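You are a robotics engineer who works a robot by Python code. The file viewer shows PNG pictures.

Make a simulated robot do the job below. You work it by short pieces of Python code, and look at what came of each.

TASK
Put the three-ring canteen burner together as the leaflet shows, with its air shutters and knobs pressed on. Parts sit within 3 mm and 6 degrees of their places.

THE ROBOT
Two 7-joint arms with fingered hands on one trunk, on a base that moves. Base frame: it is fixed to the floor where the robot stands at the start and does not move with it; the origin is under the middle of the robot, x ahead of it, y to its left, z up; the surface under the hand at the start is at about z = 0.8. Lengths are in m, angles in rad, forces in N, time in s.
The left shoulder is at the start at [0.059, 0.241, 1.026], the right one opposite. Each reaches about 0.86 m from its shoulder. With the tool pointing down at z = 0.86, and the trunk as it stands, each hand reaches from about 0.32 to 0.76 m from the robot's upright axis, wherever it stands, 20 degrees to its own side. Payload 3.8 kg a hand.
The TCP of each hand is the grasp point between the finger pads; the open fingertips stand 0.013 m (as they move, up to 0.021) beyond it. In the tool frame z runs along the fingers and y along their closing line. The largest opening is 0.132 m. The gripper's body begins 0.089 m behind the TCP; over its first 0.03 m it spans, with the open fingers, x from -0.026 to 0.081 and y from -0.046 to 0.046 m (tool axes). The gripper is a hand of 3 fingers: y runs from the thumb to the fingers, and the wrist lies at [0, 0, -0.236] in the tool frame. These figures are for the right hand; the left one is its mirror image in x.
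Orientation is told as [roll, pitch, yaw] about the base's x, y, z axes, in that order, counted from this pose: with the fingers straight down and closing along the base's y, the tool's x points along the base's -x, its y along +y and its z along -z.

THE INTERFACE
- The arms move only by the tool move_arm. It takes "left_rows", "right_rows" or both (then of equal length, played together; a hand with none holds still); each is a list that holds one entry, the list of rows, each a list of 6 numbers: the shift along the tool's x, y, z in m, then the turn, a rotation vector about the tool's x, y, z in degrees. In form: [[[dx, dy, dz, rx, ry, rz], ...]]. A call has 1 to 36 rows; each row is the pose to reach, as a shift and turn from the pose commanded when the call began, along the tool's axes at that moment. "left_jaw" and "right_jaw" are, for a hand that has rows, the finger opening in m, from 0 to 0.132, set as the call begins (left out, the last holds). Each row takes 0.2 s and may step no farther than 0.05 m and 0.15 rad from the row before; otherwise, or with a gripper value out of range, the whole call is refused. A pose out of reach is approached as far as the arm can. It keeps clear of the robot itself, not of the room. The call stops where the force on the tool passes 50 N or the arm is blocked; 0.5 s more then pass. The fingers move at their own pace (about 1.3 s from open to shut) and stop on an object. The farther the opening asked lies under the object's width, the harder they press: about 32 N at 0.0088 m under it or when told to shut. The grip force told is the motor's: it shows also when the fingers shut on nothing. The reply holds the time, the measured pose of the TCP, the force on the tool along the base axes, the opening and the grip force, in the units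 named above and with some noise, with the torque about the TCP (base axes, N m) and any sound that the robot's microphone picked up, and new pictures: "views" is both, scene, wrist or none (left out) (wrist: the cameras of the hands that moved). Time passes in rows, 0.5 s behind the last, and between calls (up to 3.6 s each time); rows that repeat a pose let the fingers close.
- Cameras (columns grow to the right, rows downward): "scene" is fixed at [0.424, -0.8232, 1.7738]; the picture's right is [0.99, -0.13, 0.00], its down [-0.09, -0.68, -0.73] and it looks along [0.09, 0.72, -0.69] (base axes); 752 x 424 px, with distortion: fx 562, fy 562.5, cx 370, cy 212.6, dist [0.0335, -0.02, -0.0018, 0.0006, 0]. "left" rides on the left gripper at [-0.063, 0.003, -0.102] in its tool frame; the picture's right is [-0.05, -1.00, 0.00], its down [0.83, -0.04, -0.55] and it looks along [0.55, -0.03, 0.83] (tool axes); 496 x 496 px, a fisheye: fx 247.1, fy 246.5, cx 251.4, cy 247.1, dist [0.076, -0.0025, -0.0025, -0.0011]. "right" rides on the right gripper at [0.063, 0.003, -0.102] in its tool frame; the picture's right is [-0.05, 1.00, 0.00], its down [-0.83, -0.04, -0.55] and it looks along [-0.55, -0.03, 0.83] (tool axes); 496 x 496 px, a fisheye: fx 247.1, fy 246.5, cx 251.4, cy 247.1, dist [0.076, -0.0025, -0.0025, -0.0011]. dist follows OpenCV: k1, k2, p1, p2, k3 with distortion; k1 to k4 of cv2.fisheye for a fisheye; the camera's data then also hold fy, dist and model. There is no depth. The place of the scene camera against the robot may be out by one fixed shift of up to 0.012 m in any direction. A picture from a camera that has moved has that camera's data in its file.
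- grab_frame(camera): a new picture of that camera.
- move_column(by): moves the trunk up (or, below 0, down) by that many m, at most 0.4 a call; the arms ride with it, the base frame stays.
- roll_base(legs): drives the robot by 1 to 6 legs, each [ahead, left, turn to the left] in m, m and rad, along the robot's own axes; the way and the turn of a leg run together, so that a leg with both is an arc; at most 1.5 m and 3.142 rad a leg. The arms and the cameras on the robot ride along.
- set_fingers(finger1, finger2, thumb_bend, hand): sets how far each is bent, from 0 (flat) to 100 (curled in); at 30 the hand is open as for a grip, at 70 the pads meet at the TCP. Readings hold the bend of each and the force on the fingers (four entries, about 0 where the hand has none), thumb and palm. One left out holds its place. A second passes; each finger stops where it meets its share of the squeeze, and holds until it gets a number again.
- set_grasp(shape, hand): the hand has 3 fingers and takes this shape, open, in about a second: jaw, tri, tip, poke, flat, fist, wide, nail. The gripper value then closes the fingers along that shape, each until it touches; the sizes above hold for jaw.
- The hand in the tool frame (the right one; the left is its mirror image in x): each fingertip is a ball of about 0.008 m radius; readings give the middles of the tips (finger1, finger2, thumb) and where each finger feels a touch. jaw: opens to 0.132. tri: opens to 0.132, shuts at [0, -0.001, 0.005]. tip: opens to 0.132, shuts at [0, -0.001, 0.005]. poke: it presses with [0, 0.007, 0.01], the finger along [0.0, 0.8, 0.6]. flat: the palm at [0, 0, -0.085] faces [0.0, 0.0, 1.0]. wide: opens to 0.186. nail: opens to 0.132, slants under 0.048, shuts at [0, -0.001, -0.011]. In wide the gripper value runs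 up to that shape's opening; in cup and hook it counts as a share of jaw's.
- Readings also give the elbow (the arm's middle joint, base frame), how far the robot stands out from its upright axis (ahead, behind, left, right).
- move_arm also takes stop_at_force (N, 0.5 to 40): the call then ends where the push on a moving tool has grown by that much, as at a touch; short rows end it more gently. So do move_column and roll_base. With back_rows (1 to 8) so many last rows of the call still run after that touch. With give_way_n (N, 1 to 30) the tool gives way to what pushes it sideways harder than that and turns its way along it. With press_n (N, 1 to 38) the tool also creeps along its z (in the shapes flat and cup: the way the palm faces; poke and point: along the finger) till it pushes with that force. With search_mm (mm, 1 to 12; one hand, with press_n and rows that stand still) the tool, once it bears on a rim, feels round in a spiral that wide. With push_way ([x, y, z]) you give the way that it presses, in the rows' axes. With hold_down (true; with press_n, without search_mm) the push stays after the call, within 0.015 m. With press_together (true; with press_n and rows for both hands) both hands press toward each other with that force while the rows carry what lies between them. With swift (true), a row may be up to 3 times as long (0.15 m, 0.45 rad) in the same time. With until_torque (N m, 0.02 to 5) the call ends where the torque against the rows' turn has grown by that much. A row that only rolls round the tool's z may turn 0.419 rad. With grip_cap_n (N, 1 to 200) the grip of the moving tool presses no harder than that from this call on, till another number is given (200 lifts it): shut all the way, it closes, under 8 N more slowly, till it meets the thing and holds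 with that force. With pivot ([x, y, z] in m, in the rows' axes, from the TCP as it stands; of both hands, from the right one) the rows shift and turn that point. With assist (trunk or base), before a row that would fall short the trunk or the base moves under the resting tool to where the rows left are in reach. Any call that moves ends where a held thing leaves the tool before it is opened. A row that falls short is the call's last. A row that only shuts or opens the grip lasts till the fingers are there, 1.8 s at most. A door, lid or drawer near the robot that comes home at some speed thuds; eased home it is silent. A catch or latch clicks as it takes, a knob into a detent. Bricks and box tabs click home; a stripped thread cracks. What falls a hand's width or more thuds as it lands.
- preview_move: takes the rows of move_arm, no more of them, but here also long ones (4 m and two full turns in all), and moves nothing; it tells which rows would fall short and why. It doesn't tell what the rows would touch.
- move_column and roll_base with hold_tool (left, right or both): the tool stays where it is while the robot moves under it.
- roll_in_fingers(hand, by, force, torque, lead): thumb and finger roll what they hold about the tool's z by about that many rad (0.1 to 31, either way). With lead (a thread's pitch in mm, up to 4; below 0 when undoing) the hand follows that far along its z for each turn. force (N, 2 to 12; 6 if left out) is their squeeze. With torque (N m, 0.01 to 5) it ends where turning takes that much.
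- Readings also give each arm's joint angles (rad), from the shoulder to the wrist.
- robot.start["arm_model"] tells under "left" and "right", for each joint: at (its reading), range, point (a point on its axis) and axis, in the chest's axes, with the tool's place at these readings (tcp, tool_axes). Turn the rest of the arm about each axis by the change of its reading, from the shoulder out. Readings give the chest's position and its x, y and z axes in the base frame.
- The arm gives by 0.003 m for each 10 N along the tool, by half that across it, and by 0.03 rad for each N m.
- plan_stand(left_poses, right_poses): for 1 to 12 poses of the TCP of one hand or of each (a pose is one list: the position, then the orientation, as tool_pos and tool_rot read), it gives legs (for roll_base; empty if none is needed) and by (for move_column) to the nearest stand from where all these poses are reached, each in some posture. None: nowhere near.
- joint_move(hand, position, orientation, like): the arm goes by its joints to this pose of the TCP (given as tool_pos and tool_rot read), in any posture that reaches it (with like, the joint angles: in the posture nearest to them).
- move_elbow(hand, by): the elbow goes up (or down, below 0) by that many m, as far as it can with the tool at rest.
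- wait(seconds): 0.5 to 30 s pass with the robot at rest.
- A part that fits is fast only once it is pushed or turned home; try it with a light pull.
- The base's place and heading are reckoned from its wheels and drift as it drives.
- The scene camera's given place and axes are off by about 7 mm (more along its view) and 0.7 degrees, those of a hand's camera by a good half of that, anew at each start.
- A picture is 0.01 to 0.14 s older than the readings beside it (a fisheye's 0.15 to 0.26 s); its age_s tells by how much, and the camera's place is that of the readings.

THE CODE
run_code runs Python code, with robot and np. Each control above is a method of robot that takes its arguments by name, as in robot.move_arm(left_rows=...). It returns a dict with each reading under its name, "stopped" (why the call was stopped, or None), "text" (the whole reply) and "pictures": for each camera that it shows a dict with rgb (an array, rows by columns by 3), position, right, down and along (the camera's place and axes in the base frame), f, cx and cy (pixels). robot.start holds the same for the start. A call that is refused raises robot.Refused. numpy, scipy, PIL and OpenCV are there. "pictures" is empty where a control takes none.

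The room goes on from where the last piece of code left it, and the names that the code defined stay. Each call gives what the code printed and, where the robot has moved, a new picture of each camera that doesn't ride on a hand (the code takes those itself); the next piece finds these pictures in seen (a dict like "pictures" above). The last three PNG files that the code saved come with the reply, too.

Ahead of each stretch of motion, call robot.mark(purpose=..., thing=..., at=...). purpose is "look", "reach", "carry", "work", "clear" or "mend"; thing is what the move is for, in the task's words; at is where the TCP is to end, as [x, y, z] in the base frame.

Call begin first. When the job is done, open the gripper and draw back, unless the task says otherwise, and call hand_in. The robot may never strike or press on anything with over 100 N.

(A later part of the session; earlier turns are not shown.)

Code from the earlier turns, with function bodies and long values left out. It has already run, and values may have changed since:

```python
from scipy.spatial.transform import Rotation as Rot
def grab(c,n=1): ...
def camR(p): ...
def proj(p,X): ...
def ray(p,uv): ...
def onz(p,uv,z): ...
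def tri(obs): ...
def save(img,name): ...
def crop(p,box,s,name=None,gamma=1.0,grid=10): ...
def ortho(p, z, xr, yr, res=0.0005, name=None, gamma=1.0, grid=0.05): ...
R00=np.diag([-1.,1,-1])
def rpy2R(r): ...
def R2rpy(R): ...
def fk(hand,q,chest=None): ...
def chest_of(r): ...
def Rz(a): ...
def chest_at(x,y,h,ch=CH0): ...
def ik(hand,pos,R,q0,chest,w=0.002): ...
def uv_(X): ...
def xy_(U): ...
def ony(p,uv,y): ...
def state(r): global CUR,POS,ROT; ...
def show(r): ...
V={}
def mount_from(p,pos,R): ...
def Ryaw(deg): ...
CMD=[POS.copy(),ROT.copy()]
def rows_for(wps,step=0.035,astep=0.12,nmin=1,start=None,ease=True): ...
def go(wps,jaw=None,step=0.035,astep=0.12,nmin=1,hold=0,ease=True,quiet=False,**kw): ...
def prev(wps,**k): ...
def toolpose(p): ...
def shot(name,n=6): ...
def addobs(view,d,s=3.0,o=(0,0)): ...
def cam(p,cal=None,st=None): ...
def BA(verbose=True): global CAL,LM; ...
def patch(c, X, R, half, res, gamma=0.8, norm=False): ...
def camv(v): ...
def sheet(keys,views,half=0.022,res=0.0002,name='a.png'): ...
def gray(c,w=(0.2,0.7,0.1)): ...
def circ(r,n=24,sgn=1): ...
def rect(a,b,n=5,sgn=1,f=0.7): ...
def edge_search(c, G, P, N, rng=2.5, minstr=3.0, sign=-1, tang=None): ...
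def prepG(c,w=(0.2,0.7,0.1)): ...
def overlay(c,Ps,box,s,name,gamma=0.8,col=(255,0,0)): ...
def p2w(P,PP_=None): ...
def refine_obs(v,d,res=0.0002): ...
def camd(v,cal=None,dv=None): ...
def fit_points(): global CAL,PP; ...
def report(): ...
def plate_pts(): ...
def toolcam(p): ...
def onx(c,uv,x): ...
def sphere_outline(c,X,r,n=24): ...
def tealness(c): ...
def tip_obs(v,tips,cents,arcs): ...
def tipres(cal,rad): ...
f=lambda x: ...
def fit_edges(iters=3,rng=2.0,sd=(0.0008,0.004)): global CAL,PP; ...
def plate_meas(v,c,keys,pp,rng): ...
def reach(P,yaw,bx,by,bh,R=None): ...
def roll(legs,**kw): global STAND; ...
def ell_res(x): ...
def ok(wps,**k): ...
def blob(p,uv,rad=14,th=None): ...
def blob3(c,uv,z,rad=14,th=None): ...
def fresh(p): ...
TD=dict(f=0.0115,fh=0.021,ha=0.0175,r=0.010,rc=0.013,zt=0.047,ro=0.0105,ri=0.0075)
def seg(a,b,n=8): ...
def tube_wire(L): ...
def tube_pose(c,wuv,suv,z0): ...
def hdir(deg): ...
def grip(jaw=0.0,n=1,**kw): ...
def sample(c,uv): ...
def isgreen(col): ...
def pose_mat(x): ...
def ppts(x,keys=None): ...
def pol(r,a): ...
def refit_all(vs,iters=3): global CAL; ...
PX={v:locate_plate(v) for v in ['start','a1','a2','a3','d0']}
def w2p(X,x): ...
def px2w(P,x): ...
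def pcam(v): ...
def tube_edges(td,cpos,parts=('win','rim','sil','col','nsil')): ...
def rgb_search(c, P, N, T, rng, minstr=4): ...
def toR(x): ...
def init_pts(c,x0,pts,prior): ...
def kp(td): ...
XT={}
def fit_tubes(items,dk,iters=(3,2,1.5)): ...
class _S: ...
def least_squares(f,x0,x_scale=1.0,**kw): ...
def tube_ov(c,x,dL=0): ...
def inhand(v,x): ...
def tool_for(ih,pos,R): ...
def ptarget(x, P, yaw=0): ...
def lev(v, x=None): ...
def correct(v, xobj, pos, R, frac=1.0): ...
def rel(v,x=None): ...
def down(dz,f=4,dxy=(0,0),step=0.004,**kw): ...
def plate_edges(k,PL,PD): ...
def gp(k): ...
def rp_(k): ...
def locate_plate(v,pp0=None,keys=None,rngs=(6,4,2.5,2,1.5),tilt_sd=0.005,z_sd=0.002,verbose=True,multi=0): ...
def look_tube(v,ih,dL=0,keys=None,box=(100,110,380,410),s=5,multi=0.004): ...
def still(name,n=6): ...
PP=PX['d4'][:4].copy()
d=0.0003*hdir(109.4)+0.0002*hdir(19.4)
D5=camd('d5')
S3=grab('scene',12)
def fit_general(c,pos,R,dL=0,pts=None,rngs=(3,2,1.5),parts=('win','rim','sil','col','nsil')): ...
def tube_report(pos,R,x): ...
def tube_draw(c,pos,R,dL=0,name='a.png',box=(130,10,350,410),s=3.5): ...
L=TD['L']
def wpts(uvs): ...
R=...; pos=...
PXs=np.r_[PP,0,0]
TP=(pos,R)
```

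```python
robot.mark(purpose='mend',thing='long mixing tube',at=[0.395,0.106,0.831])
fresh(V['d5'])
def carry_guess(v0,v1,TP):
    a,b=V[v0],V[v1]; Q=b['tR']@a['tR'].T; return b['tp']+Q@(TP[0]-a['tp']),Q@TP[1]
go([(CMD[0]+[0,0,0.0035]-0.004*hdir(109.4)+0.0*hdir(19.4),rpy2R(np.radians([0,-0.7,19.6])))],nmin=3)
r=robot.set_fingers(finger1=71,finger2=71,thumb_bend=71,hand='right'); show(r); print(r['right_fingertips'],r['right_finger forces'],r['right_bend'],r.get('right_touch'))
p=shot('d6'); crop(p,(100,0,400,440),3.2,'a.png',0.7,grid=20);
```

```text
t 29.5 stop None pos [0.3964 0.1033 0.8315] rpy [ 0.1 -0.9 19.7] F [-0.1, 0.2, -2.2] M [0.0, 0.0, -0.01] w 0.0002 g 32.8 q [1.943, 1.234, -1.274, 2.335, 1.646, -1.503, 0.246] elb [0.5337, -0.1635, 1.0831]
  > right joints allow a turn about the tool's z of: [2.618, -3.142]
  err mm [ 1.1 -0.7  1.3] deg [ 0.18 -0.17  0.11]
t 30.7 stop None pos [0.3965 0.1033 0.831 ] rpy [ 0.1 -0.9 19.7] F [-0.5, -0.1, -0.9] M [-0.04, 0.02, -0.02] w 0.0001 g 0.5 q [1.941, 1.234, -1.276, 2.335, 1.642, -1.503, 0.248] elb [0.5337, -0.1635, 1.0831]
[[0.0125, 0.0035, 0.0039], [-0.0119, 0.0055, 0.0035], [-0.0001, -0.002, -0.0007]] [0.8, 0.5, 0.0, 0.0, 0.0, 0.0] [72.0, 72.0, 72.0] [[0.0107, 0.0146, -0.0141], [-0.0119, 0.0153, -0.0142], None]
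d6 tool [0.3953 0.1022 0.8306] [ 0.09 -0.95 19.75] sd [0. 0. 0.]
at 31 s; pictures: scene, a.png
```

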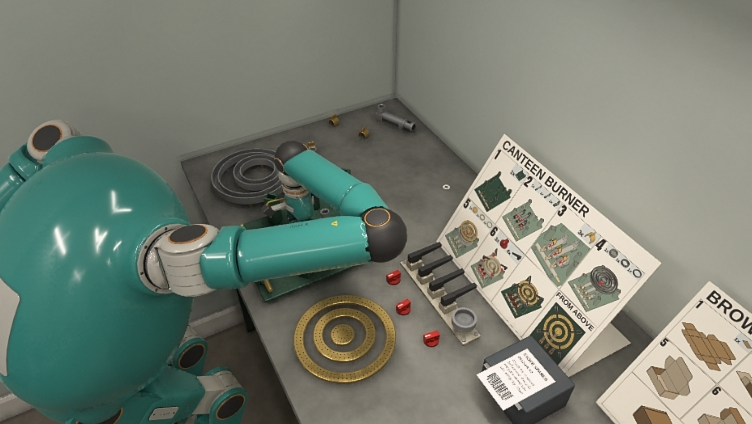

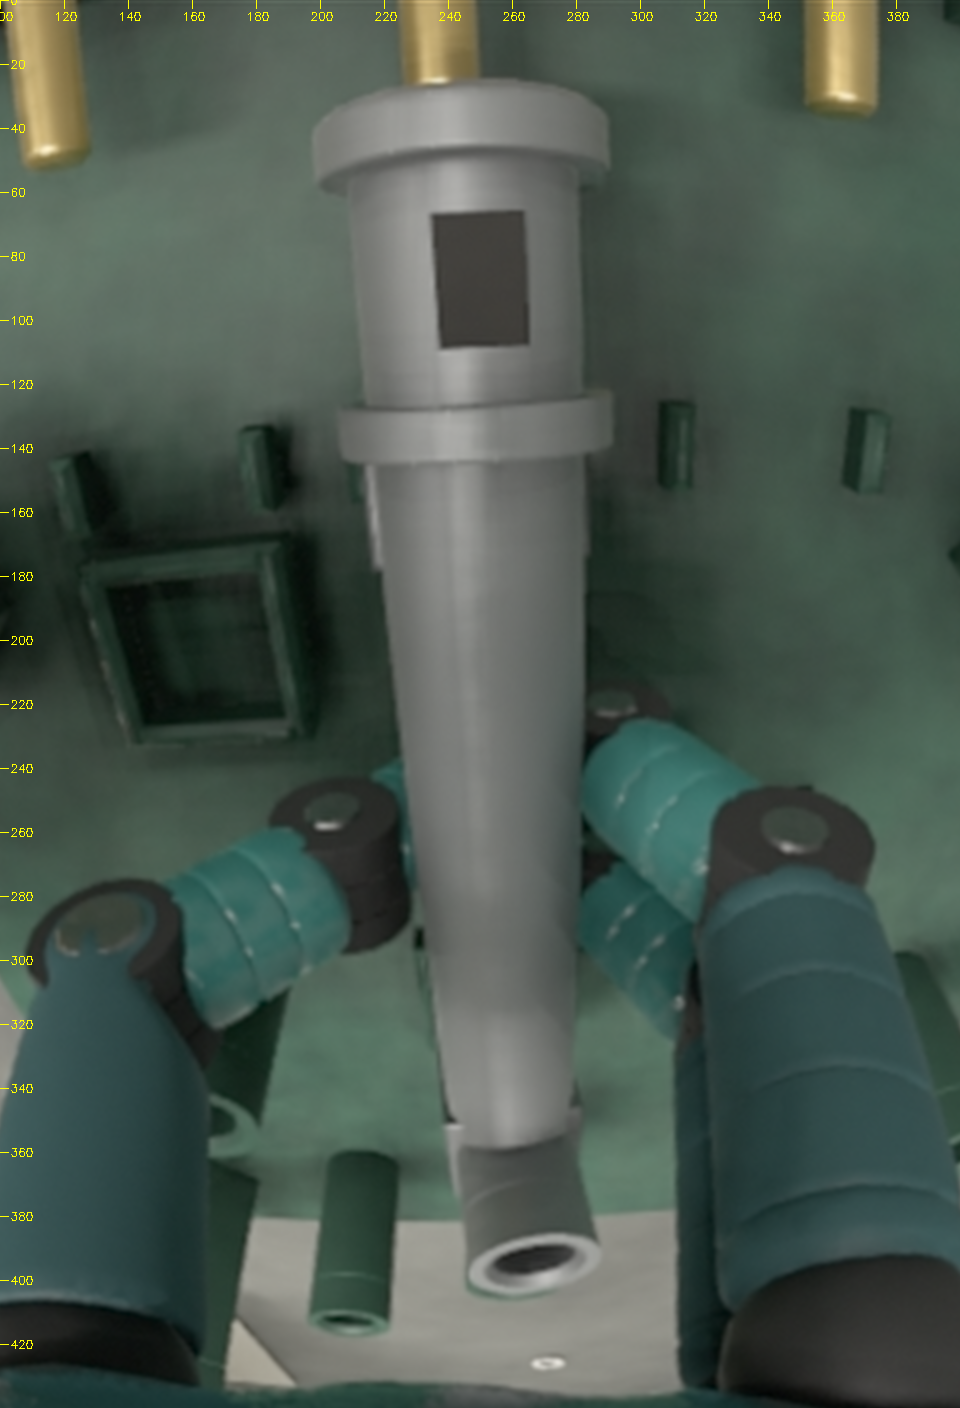

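```python
def look2(v,guess,pts=None,dL=0,multi=0.003):
    global TP
    PX[v]=locate_plate(v,multi=multi); c=camd(v); TP=fit_general(c,*guess,dL=dL,pts=pts,rngs=(4,3,2,1.5)); tube_report(*TP,PX[v]); tube_draw(c,*TP,dL)
    print('axis in tool',(V[v]['tR'].T@(TP[0]+TP[1]@[-0.058,0,TD['ha']]-V[v]['tp'])*1000).round(1))
R=Rz(PP[3])@Rot.from_euler('x',-10,degrees=True).as_matrix(); pos=p2w([0,0,0.036])-R@[0,0,TD['ha']]
look2('d6',(pos,R),wpts([(234.5,66.7),(263.8,65.8),(265.5,107.5),(237.5,109)])+[((0,0,TD['zt']),(267,394.7))])
```

```text
plate d6 [0.4498 0.1247 0.814 ] [19.03 -0.28  0.31] n 69 mad 0.32 score 194.0
mad 0.19 109
roll -6.6 pitch -2.6 yaw 0.2 axis at neck [ 2.3  2.  38.7] at saddle [-108.6    1.6   33.7] foot [ 3.   0.1 22.3]
axis in tool [ -3.8   5.4 -19.8]
at 31 s; pictures: a.png
```

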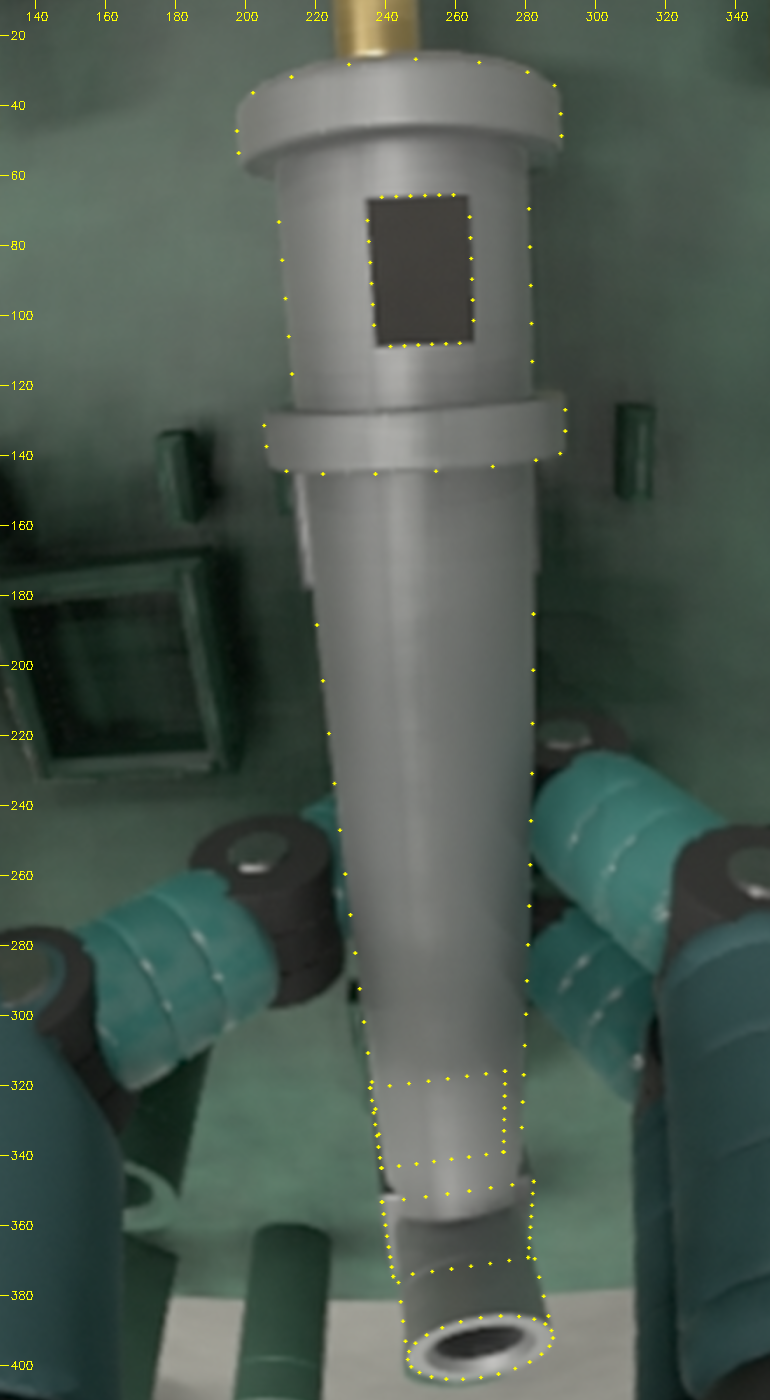

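```python
go([(CMD[0]+[0,0,-0.0025]+0.0005*hdir(109.4)-0.0022*hdir(19.4),rpy2R(np.radians([0,0,19.5])))],nmin=2)
r=robot.set_fingers(finger1=70,finger2=70,thumb_bend=70,hand='right'); show(r); print(r['right_fingertips'],r['right_finger forces'],r['right_bend'],r.get('right_touch'))
p=shot('d7'); crop(p,(100,0,400,440),3.2,'b.png',0.7,grid=20);
```

```text
t 31.8 stop stopped in row 2 (right hand): the held thing left the tool; the commanded pose is now the measured one pos [0.3949 0.1032 0.8297] rpy [-0.1 -0.3 19.8] F [-0.2, 0.6, 3.2] M [-0.04, -0.01, 0.01] w 0.0013 g 3.5 q [1.939, 1.227, -1.276, 2.328, 1.651, -1.504, 0.244] elb [0.5361, -0.1609, 1.0856]
  > right joints allow a turn about the tool's z of: [2.793, -3.142]
  > stopped in row 2 (right hand): the held thing left the tool; the commanded pose is now the measured one
t 33.1 stop None pos [0.3934 0.1044 0.8305] rpy [ 0.1 -0.3 19.8] F [-0.4, 0.9, 2.3] M [-0.02, 0.09, -0.03] w 0.0042 g 2.2 q [1.941, 1.227, -1.272, 2.327, 1.655, -1.504, 0.244] elb [0.5361, -0.1609, 1.0856]
[[0.012, 0.0064, 0.0051], [-0.012, 0.0009, 0.0048], [-0.0001, -0.0084, 0.0003]] [5.2, 0.1, 0.0, 0.1, 0.0, 0.0] [70.0, 73.0, 67.0] [[0.0138, 0.0065, 0.0104], None, None]
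d7 tool [0.3943 0.1025 0.83  ] [-0.1  -0.18 19.79] sd [0.0001 0.0001 0.    ]
at 34 s; pictures: scene, b.png
```

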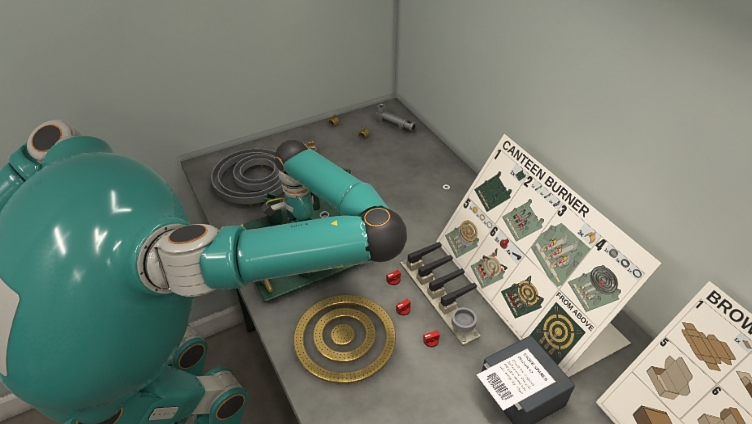

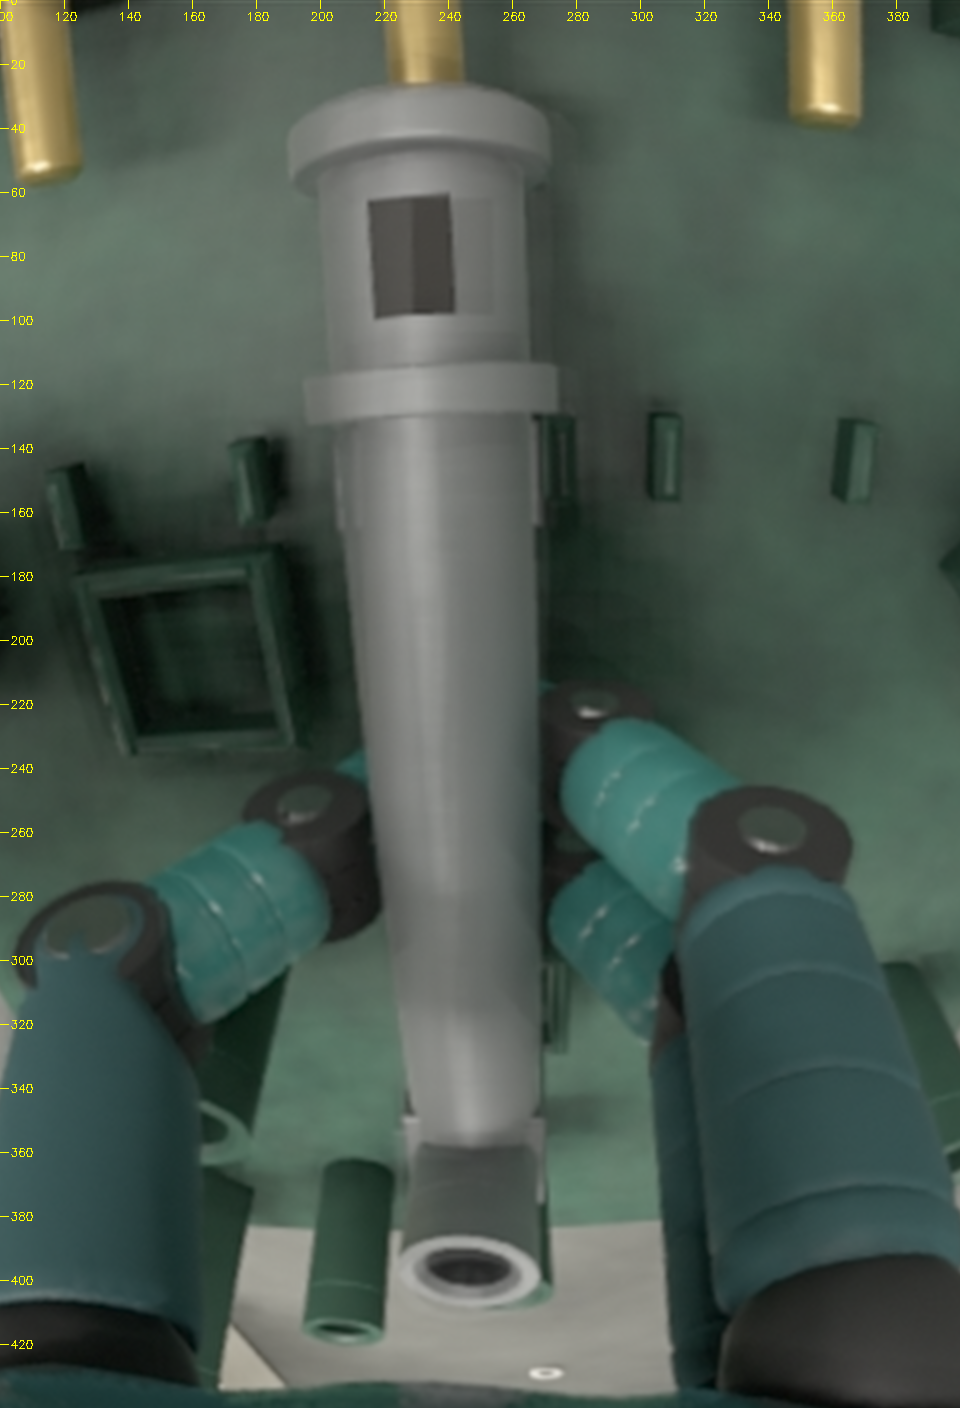

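```python
p=shot('d7'); 
w=blob3(camd('d7'),(229,80),0.845,30)[0]; print(w)
R=Rz(PP[3]); pos=p2w([0,-0.003,0.02])
look2('d7',(pos,R),[((-L,0,0.0275),w),((0,0,TD['zt']),(246.5,396.5))]); crop(p,(100,0,400,440),3.2,'b.png',0.7,grid=20);
```

```text
d7 tool [0.3944 0.1024 0.83  ] [-0.11 -0.18 19.79] sd [0. 0. 0.]
[228.6883664   79.78893788]
plate d7 [0.4503 0.1246 0.8142] [19.65  0.19  0.28] n 66 mad 0.26 score 176.0
mad 0.17 114
roll 2.2 pitch -7.2 yaw -0.8 axis at neck [-1.6 -2.6 40.6] at saddle [-111.8   -1.2   26.6] foot [ 0.4 -2.  24.3]
axis in tool [ -1.1  -0.  -17.7]
at 34 s; pictures: a.png, b.png
```

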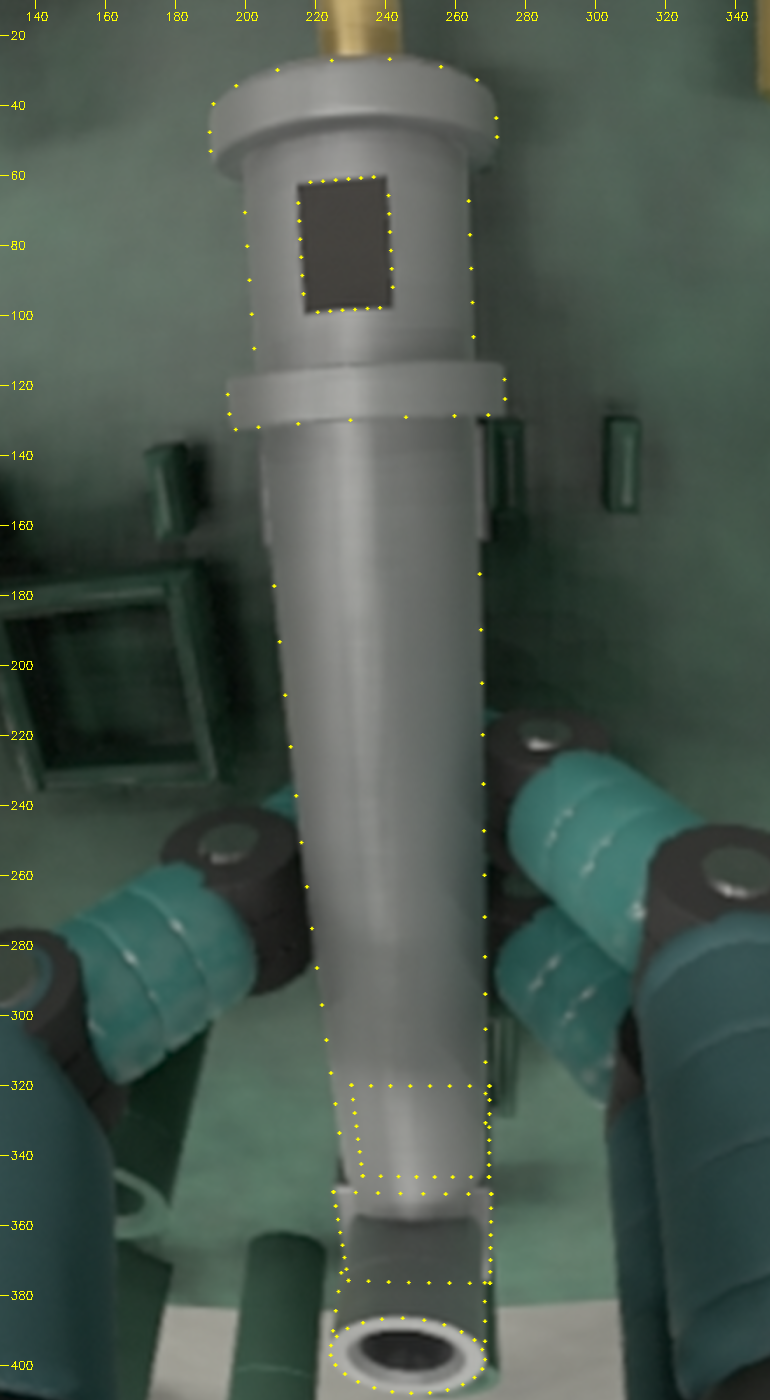

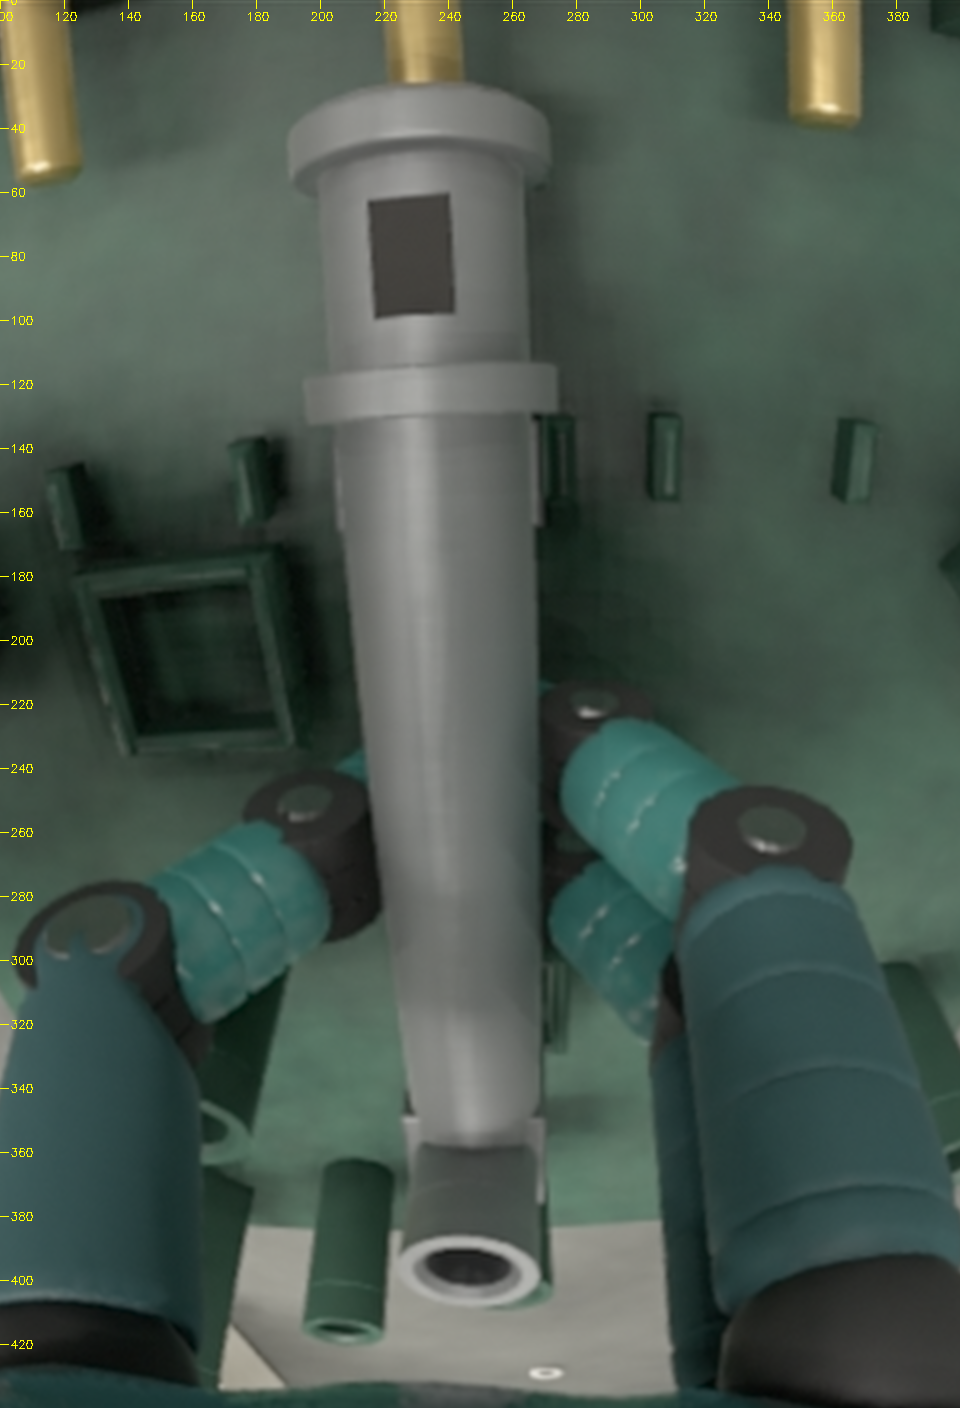

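```python
fresh(V['d7'])
go([(CMD[0]+[0,0,0.002]+0.0017*hdir(109.4)+0.0008*hdir(19.4),rpy2R(np.radians([0,0,19.6])))],nmin=2,jaw=0.008)
print(CUR['right_fingertips'],CUR['right_finger forces'],CUR.get('right_touch'))
p=still('d8'); crop(p,(100,0,400,440),3.2,'b.png',0.7,grid=20);
```

```text
t 34.5 stop None pos [0.3953 0.1045 0.8311] rpy [-0.2 -0.3 19.8] F [-0.1, 0.5, -0.7] M [-0.03, -0.03, -0.03] w 0.0086 g 0.1 q [1.943, 1.222, -1.274, 2.32, 1.656, -1.508, 0.241] elb [0.5327, -0.1583, 1.0856]
  > right joints allow a turn about the tool's z of: [2.793, -3.142]
  err mm [ 0.8  0.2 -0.9] deg [-0.12 -0.35  0.22]
[[0.0121, 0.0113, 0.0056], [-0.0115, 0.0107, 0.005], [-0.0006, -0.0148, 0.0042]] [0.2, 0.6, 0.0, 0.1, 0.6, 0.0] [None, [-0.0117, 0.0079, -0.0005], [0.0015, -0.0121, 0.0]]
F [-0.4, -0.1, 0.0] M [0.02, -0.03, 0.01] w 0.0115 g 16.1
d8 tool [0.3942 0.1036 0.83  ] [-0.21 -0.28 19.84] sd [0. 0. 0.]
at 35 s; pictures: scene, b.png
```

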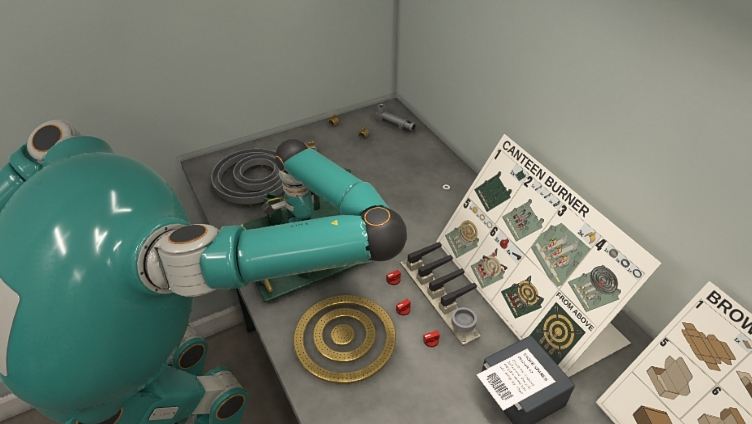

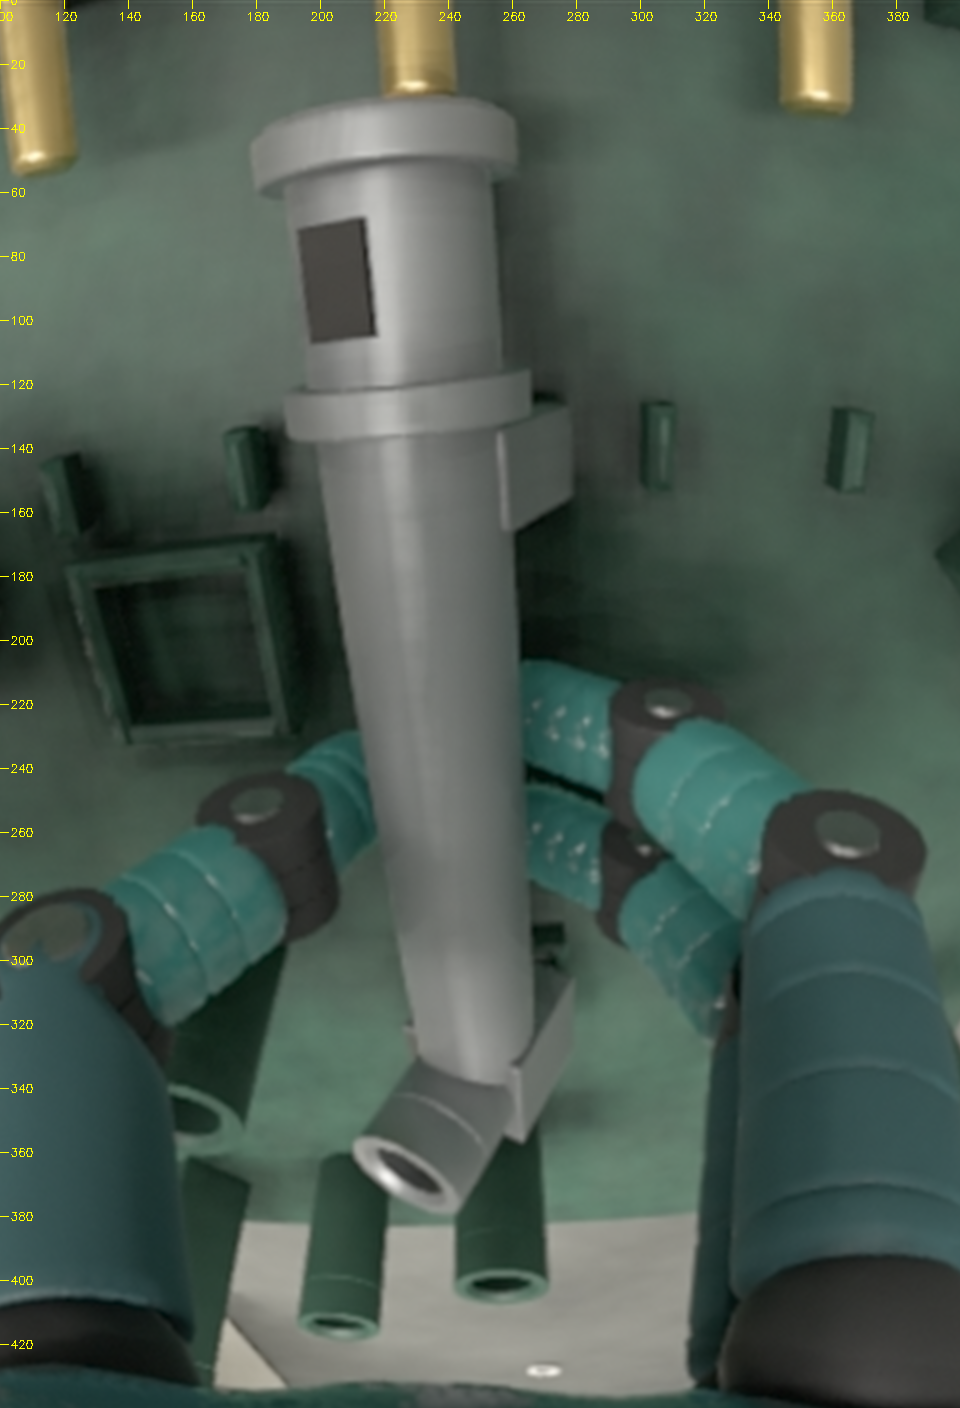

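```python
print(CUR['right_fingertips'],CUR['right_finger forces'],CUR.get('right_touch'))
p=shot('d8')
R=Rz(PP[3])@Rot.from_euler('x',27,degrees=True).as_matrix(); pos=p2w([0,0,0.028])-R@[0,0,TD['ha']]
look2('d8',(pos,R),wpts([(192.5,71.7),(214,68),(217.7,105),(196.8,107.5)])+[((0,0,TD['zt']),(227,366.5))])
cs=np.array([[0,-0.012,0],[0,0.012,0],[-0.111,-0.012,0],[-0.111,0.012,0]]); print((w2p(cs@TP[1].T+TP[0],PX['d8'])*1000).round(1))
```

```text
[[0.0118, 0.0116, 0.0054], [-0.0115, 0.0107, 0.005], [0.0002, -0.0137, 0.0025]] [0.6, 0.6, 0.0, 0.1, 1.0, 0.1] [[0.0121, 0.0084, -0.0016], [-0.011, 0.008, -0.0023], [-0.0001, -0.0091, -0.0043]]
d8 tool [0.3942 0.1036 0.83  ] [-0.21 -0.28 19.84] sd [0. 0. 0.]
plate d8 [0.449  0.1245 0.8133] [19.66  0.25  0.43] n 93 mad 0.4 score 235.0
mad 0.21 110
roll 26.0 pitch 0.1 yaw 0.6 axis at neck [ 1.1 -1.8 23.8] at saddle [-109.9   -3.1   24. ] foot [1.  5.4 9. ]
axis in tool [-1.9 -1.4 -7.6]
[[   1.1   -5.4    3.8]
 [   0.9   16.2   14.3]
 [-109.9   -6.6    3.9]
 [-110.1   15.    14.5]]
at 35 s; pictures: a.png
```

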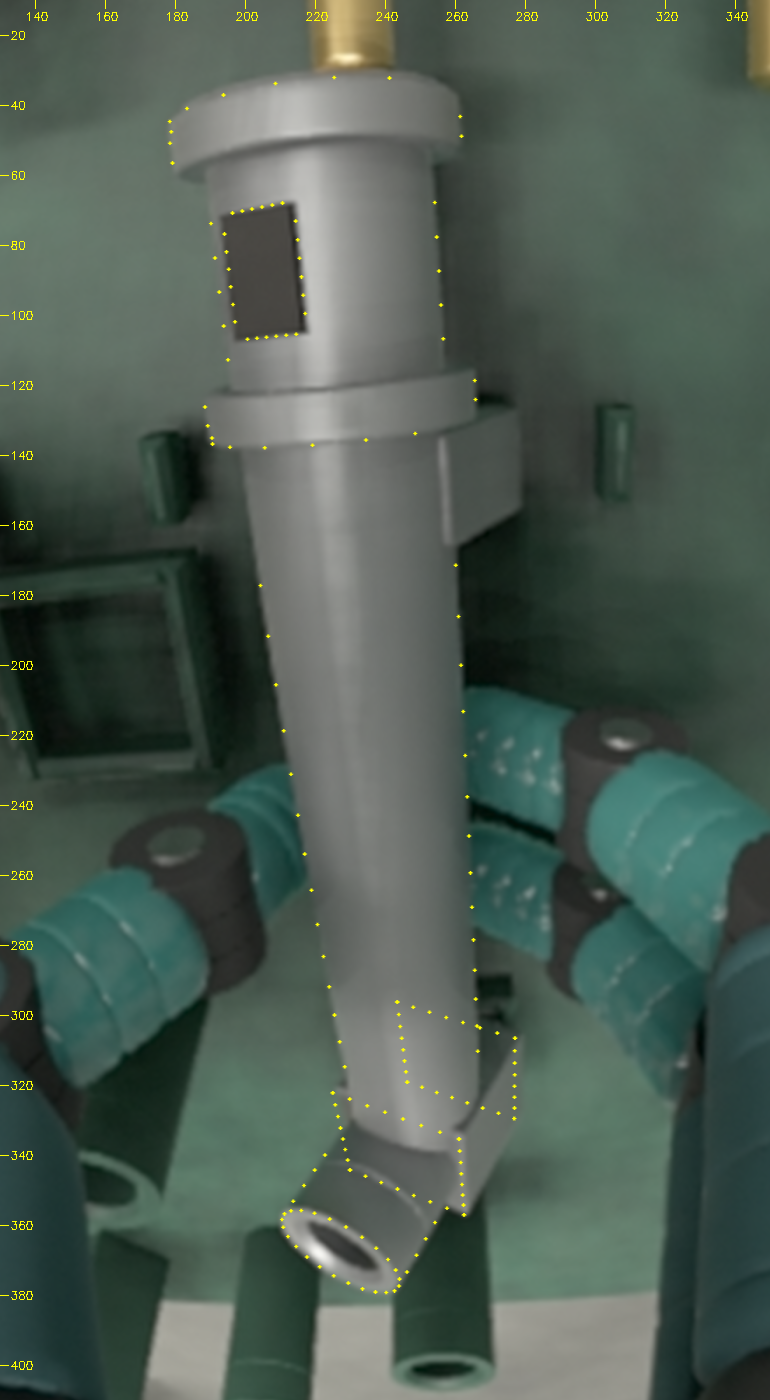

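```python
PP=np.array([0.4495,0.1247,0.8137,np.radians(19.55)])
def Rp(roll=0,pitch=0,yaw=0): return Rz(PP[3])@Rot.from_euler('ZYX',[yaw,pitch,roll],degrees=True).as_matrix()@R00
fresh(V['d8'])
t1=(p2w([-0.0595,0.001,0.019]),Rp(1)); t2=(p2w([-0.0615,0.0008,0.029]),Rp(8))
go([t1,t2],jaw=0.029,nmin=4)
p=still('d9'); crop(p,(100,0,400,440),3.2,'b.png',0.7,grid=20);
```

```text
t 36.4 stop None pos [0.3929 0.1071 0.8439] rpy [ 8.1  0.1 19.4] F [-1.0, -0.6, 0.3] M [0.03, 0.01, -0.01] w 0.0316 g 0.1 q [1.897, 1.339, -1.203, 2.375, 1.676, -1.386, 0.192] elb [0.5266, -0.1981, 1.0869]
  > right joints allow a turn about the tool's z of: [2.793, -3.142]
  err mm [1.6 2.2 1.2] deg [ 0.11  0.1  -0.18]
F [0.6, -0.5, 0.3] M [-0.02, -0.02, -0.02] w 0.0304 g 0.1
d9 tool [0.392  0.107  0.8452] [ 8.04  0.4  19.41] sd [0. 0. 0.]
at 37 s; pictures: scene, b.png
```

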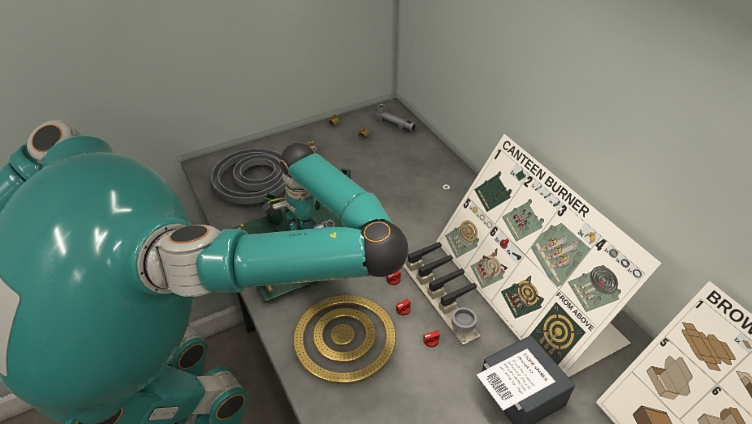

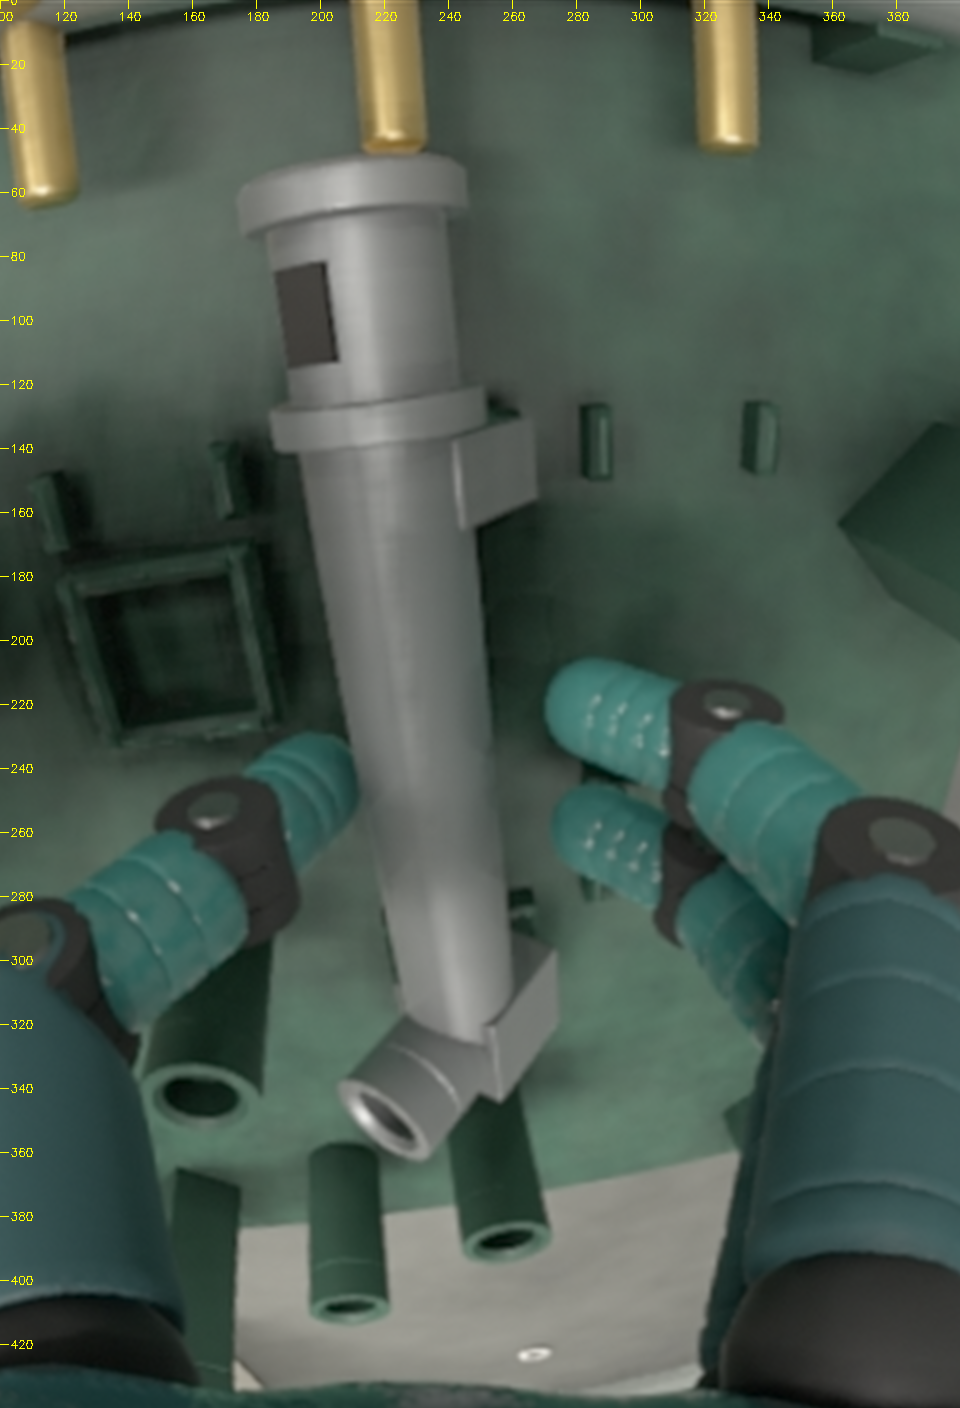

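```python
print(CUR['right_fingertips'],CUR['right_finger forces'],CUR.get('right_touch'))
R=Rz(PP[3])@Rot.from_euler('x',40,degrees=True).as_matrix(); pos=p2w([0,-0.004,0.024])-R@[0,0,TD['ha']]
look2('d9',(pos,R),wpts([(185.5,84),(202,81.3),(205.5,113),(189.5,115)])+[((0,0,TD['zt']),(220.5,349.5))])
print((w2p(cs@TP[1].T+TP[0],PX['d9'])*1000).round(1))
```

```text
[[0.0125, 0.0215, 0.0052], [-0.012, 0.0233, 0.0048], [0.0, -0.0241, 0.0037]] [0.1, 0.0, 0.1, 0.0, 0.3, 0.1] [None, None, [-0.0006, -0.0154, 0.0056]]
plate d9 [0.4502 0.1258 0.8148] [19.32 -0.29  0.48] n 101 mad 0.37 score 253.0
mad 0.22 112
roll 40.0 pitch -0.0 yaw 1.5 axis at neck [ 1.2 -2.  23.8] at saddle [-109.8   -4.8   23.7] foot [ 0.9  8.6 11.1]
axis in tool [-4.6 -5.7  5.4]
[[   1.1   -0.6    3.4]
 [   0.6   17.8   18.8]
 [-109.8   -3.4    3.4]
 [-110.3   15.    18.8]]
at 37 s; pictures: a.png
```

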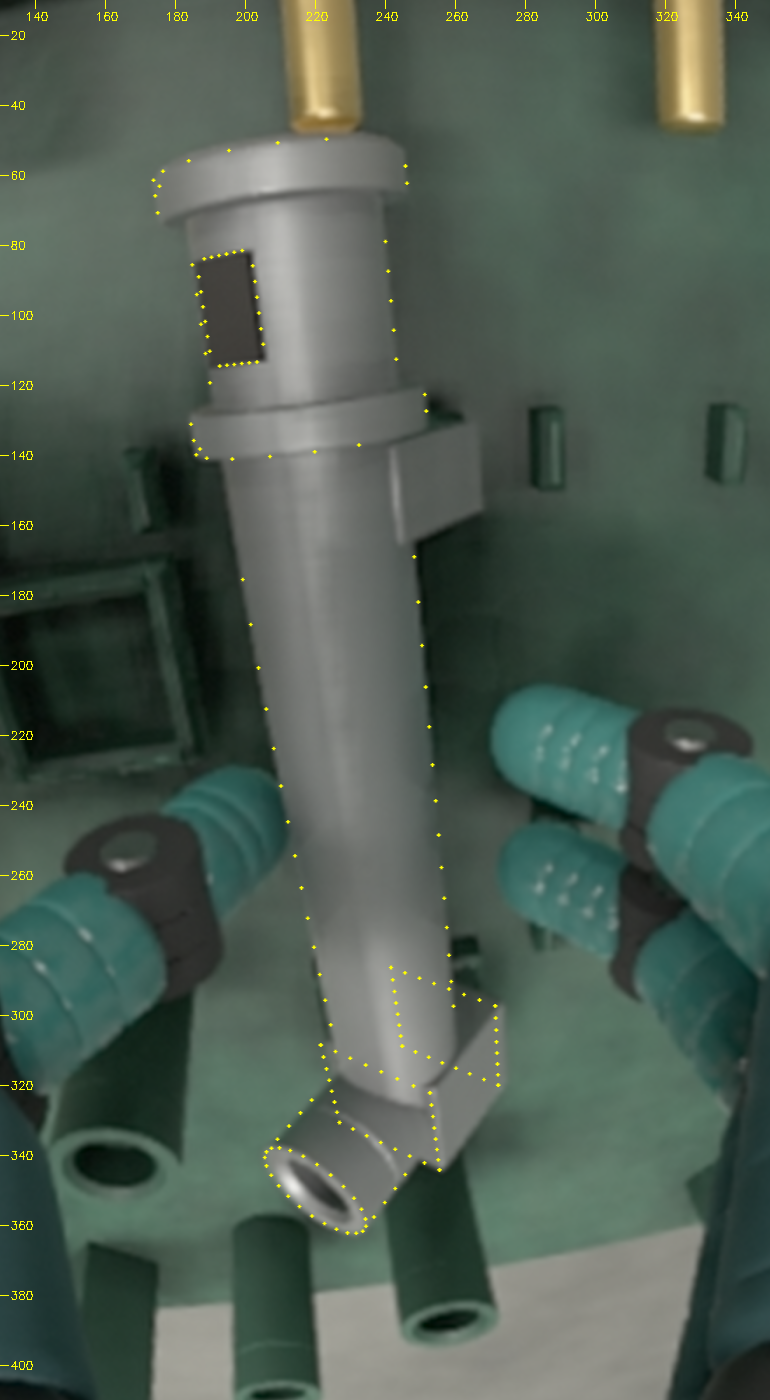

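```python
fresh(V['d9'])
go([(CMD[0]+[0,0,0.0002]+0.003*hdir(19.5),Rp(12))],nmin=2)
grip(0.0,grip_cap_n=14)
p=still('d10')
R=Rz(PP[3])@Rot.from_euler('x',24,degrees=True).as_matrix(); pos=p2w([0,0.002,0.024])-R@[0,0,TD['ha']]
crop(p,(100,0,400,440),3.2,'b.png',0.7,grid=20);
```

```text
t 37.8 stop None pos [0.3955 0.1073 0.8454] rpy [11.9 -0.2 19.3] F [-0.3, -0.6, -1.6] M [0.04, 0.0, 0.0] w 0.0305 g 0.0 q [1.862, 1.393, -1.183, 2.4, 1.656, -1.314, 0.161] elb [0.5243, -0.2148, 1.0888]
  > right joints allow a turn about the tool's z of: [2.793, -3.142]
  err mm [ 0.7 -0.7 -0. ] deg [-0.02 -0.19 -0.3 ]
t 39.3 stop None pos [0.3954 0.1077 0.8455] rpy [11.9 -0.2 19.4] F [0.7, -0.7, -0.1] M [0.01, 0.01, 0.01] w 0.0176 g 12.3 q [1.862, 1.393, -1.182, 2.4, 1.656, -1.312, 0.161] elb [0.5243, -0.2148, 1.0888]
  > right joints allow a turn about the tool's z of: [2.793, -3.142]
  tips [[0.0118, 0.0119, 0.0051], [-0.0117, 0.0108, 0.006], [0.0006, -0.0253, 0.0042]] [0.1, 0.9, 0.1, 0.1, 1.1, 0.1]
F [-0.7, 0.6, 0.7] M [-0.01, 0.01, 0.03] w 0.0178 g 13.6
d10 tool [0.3937 0.1077 0.8434] [11.95 -0.14 19.4 ] sd [0. 0. 0.]
at 40 s; pictures: scene, b.png
```

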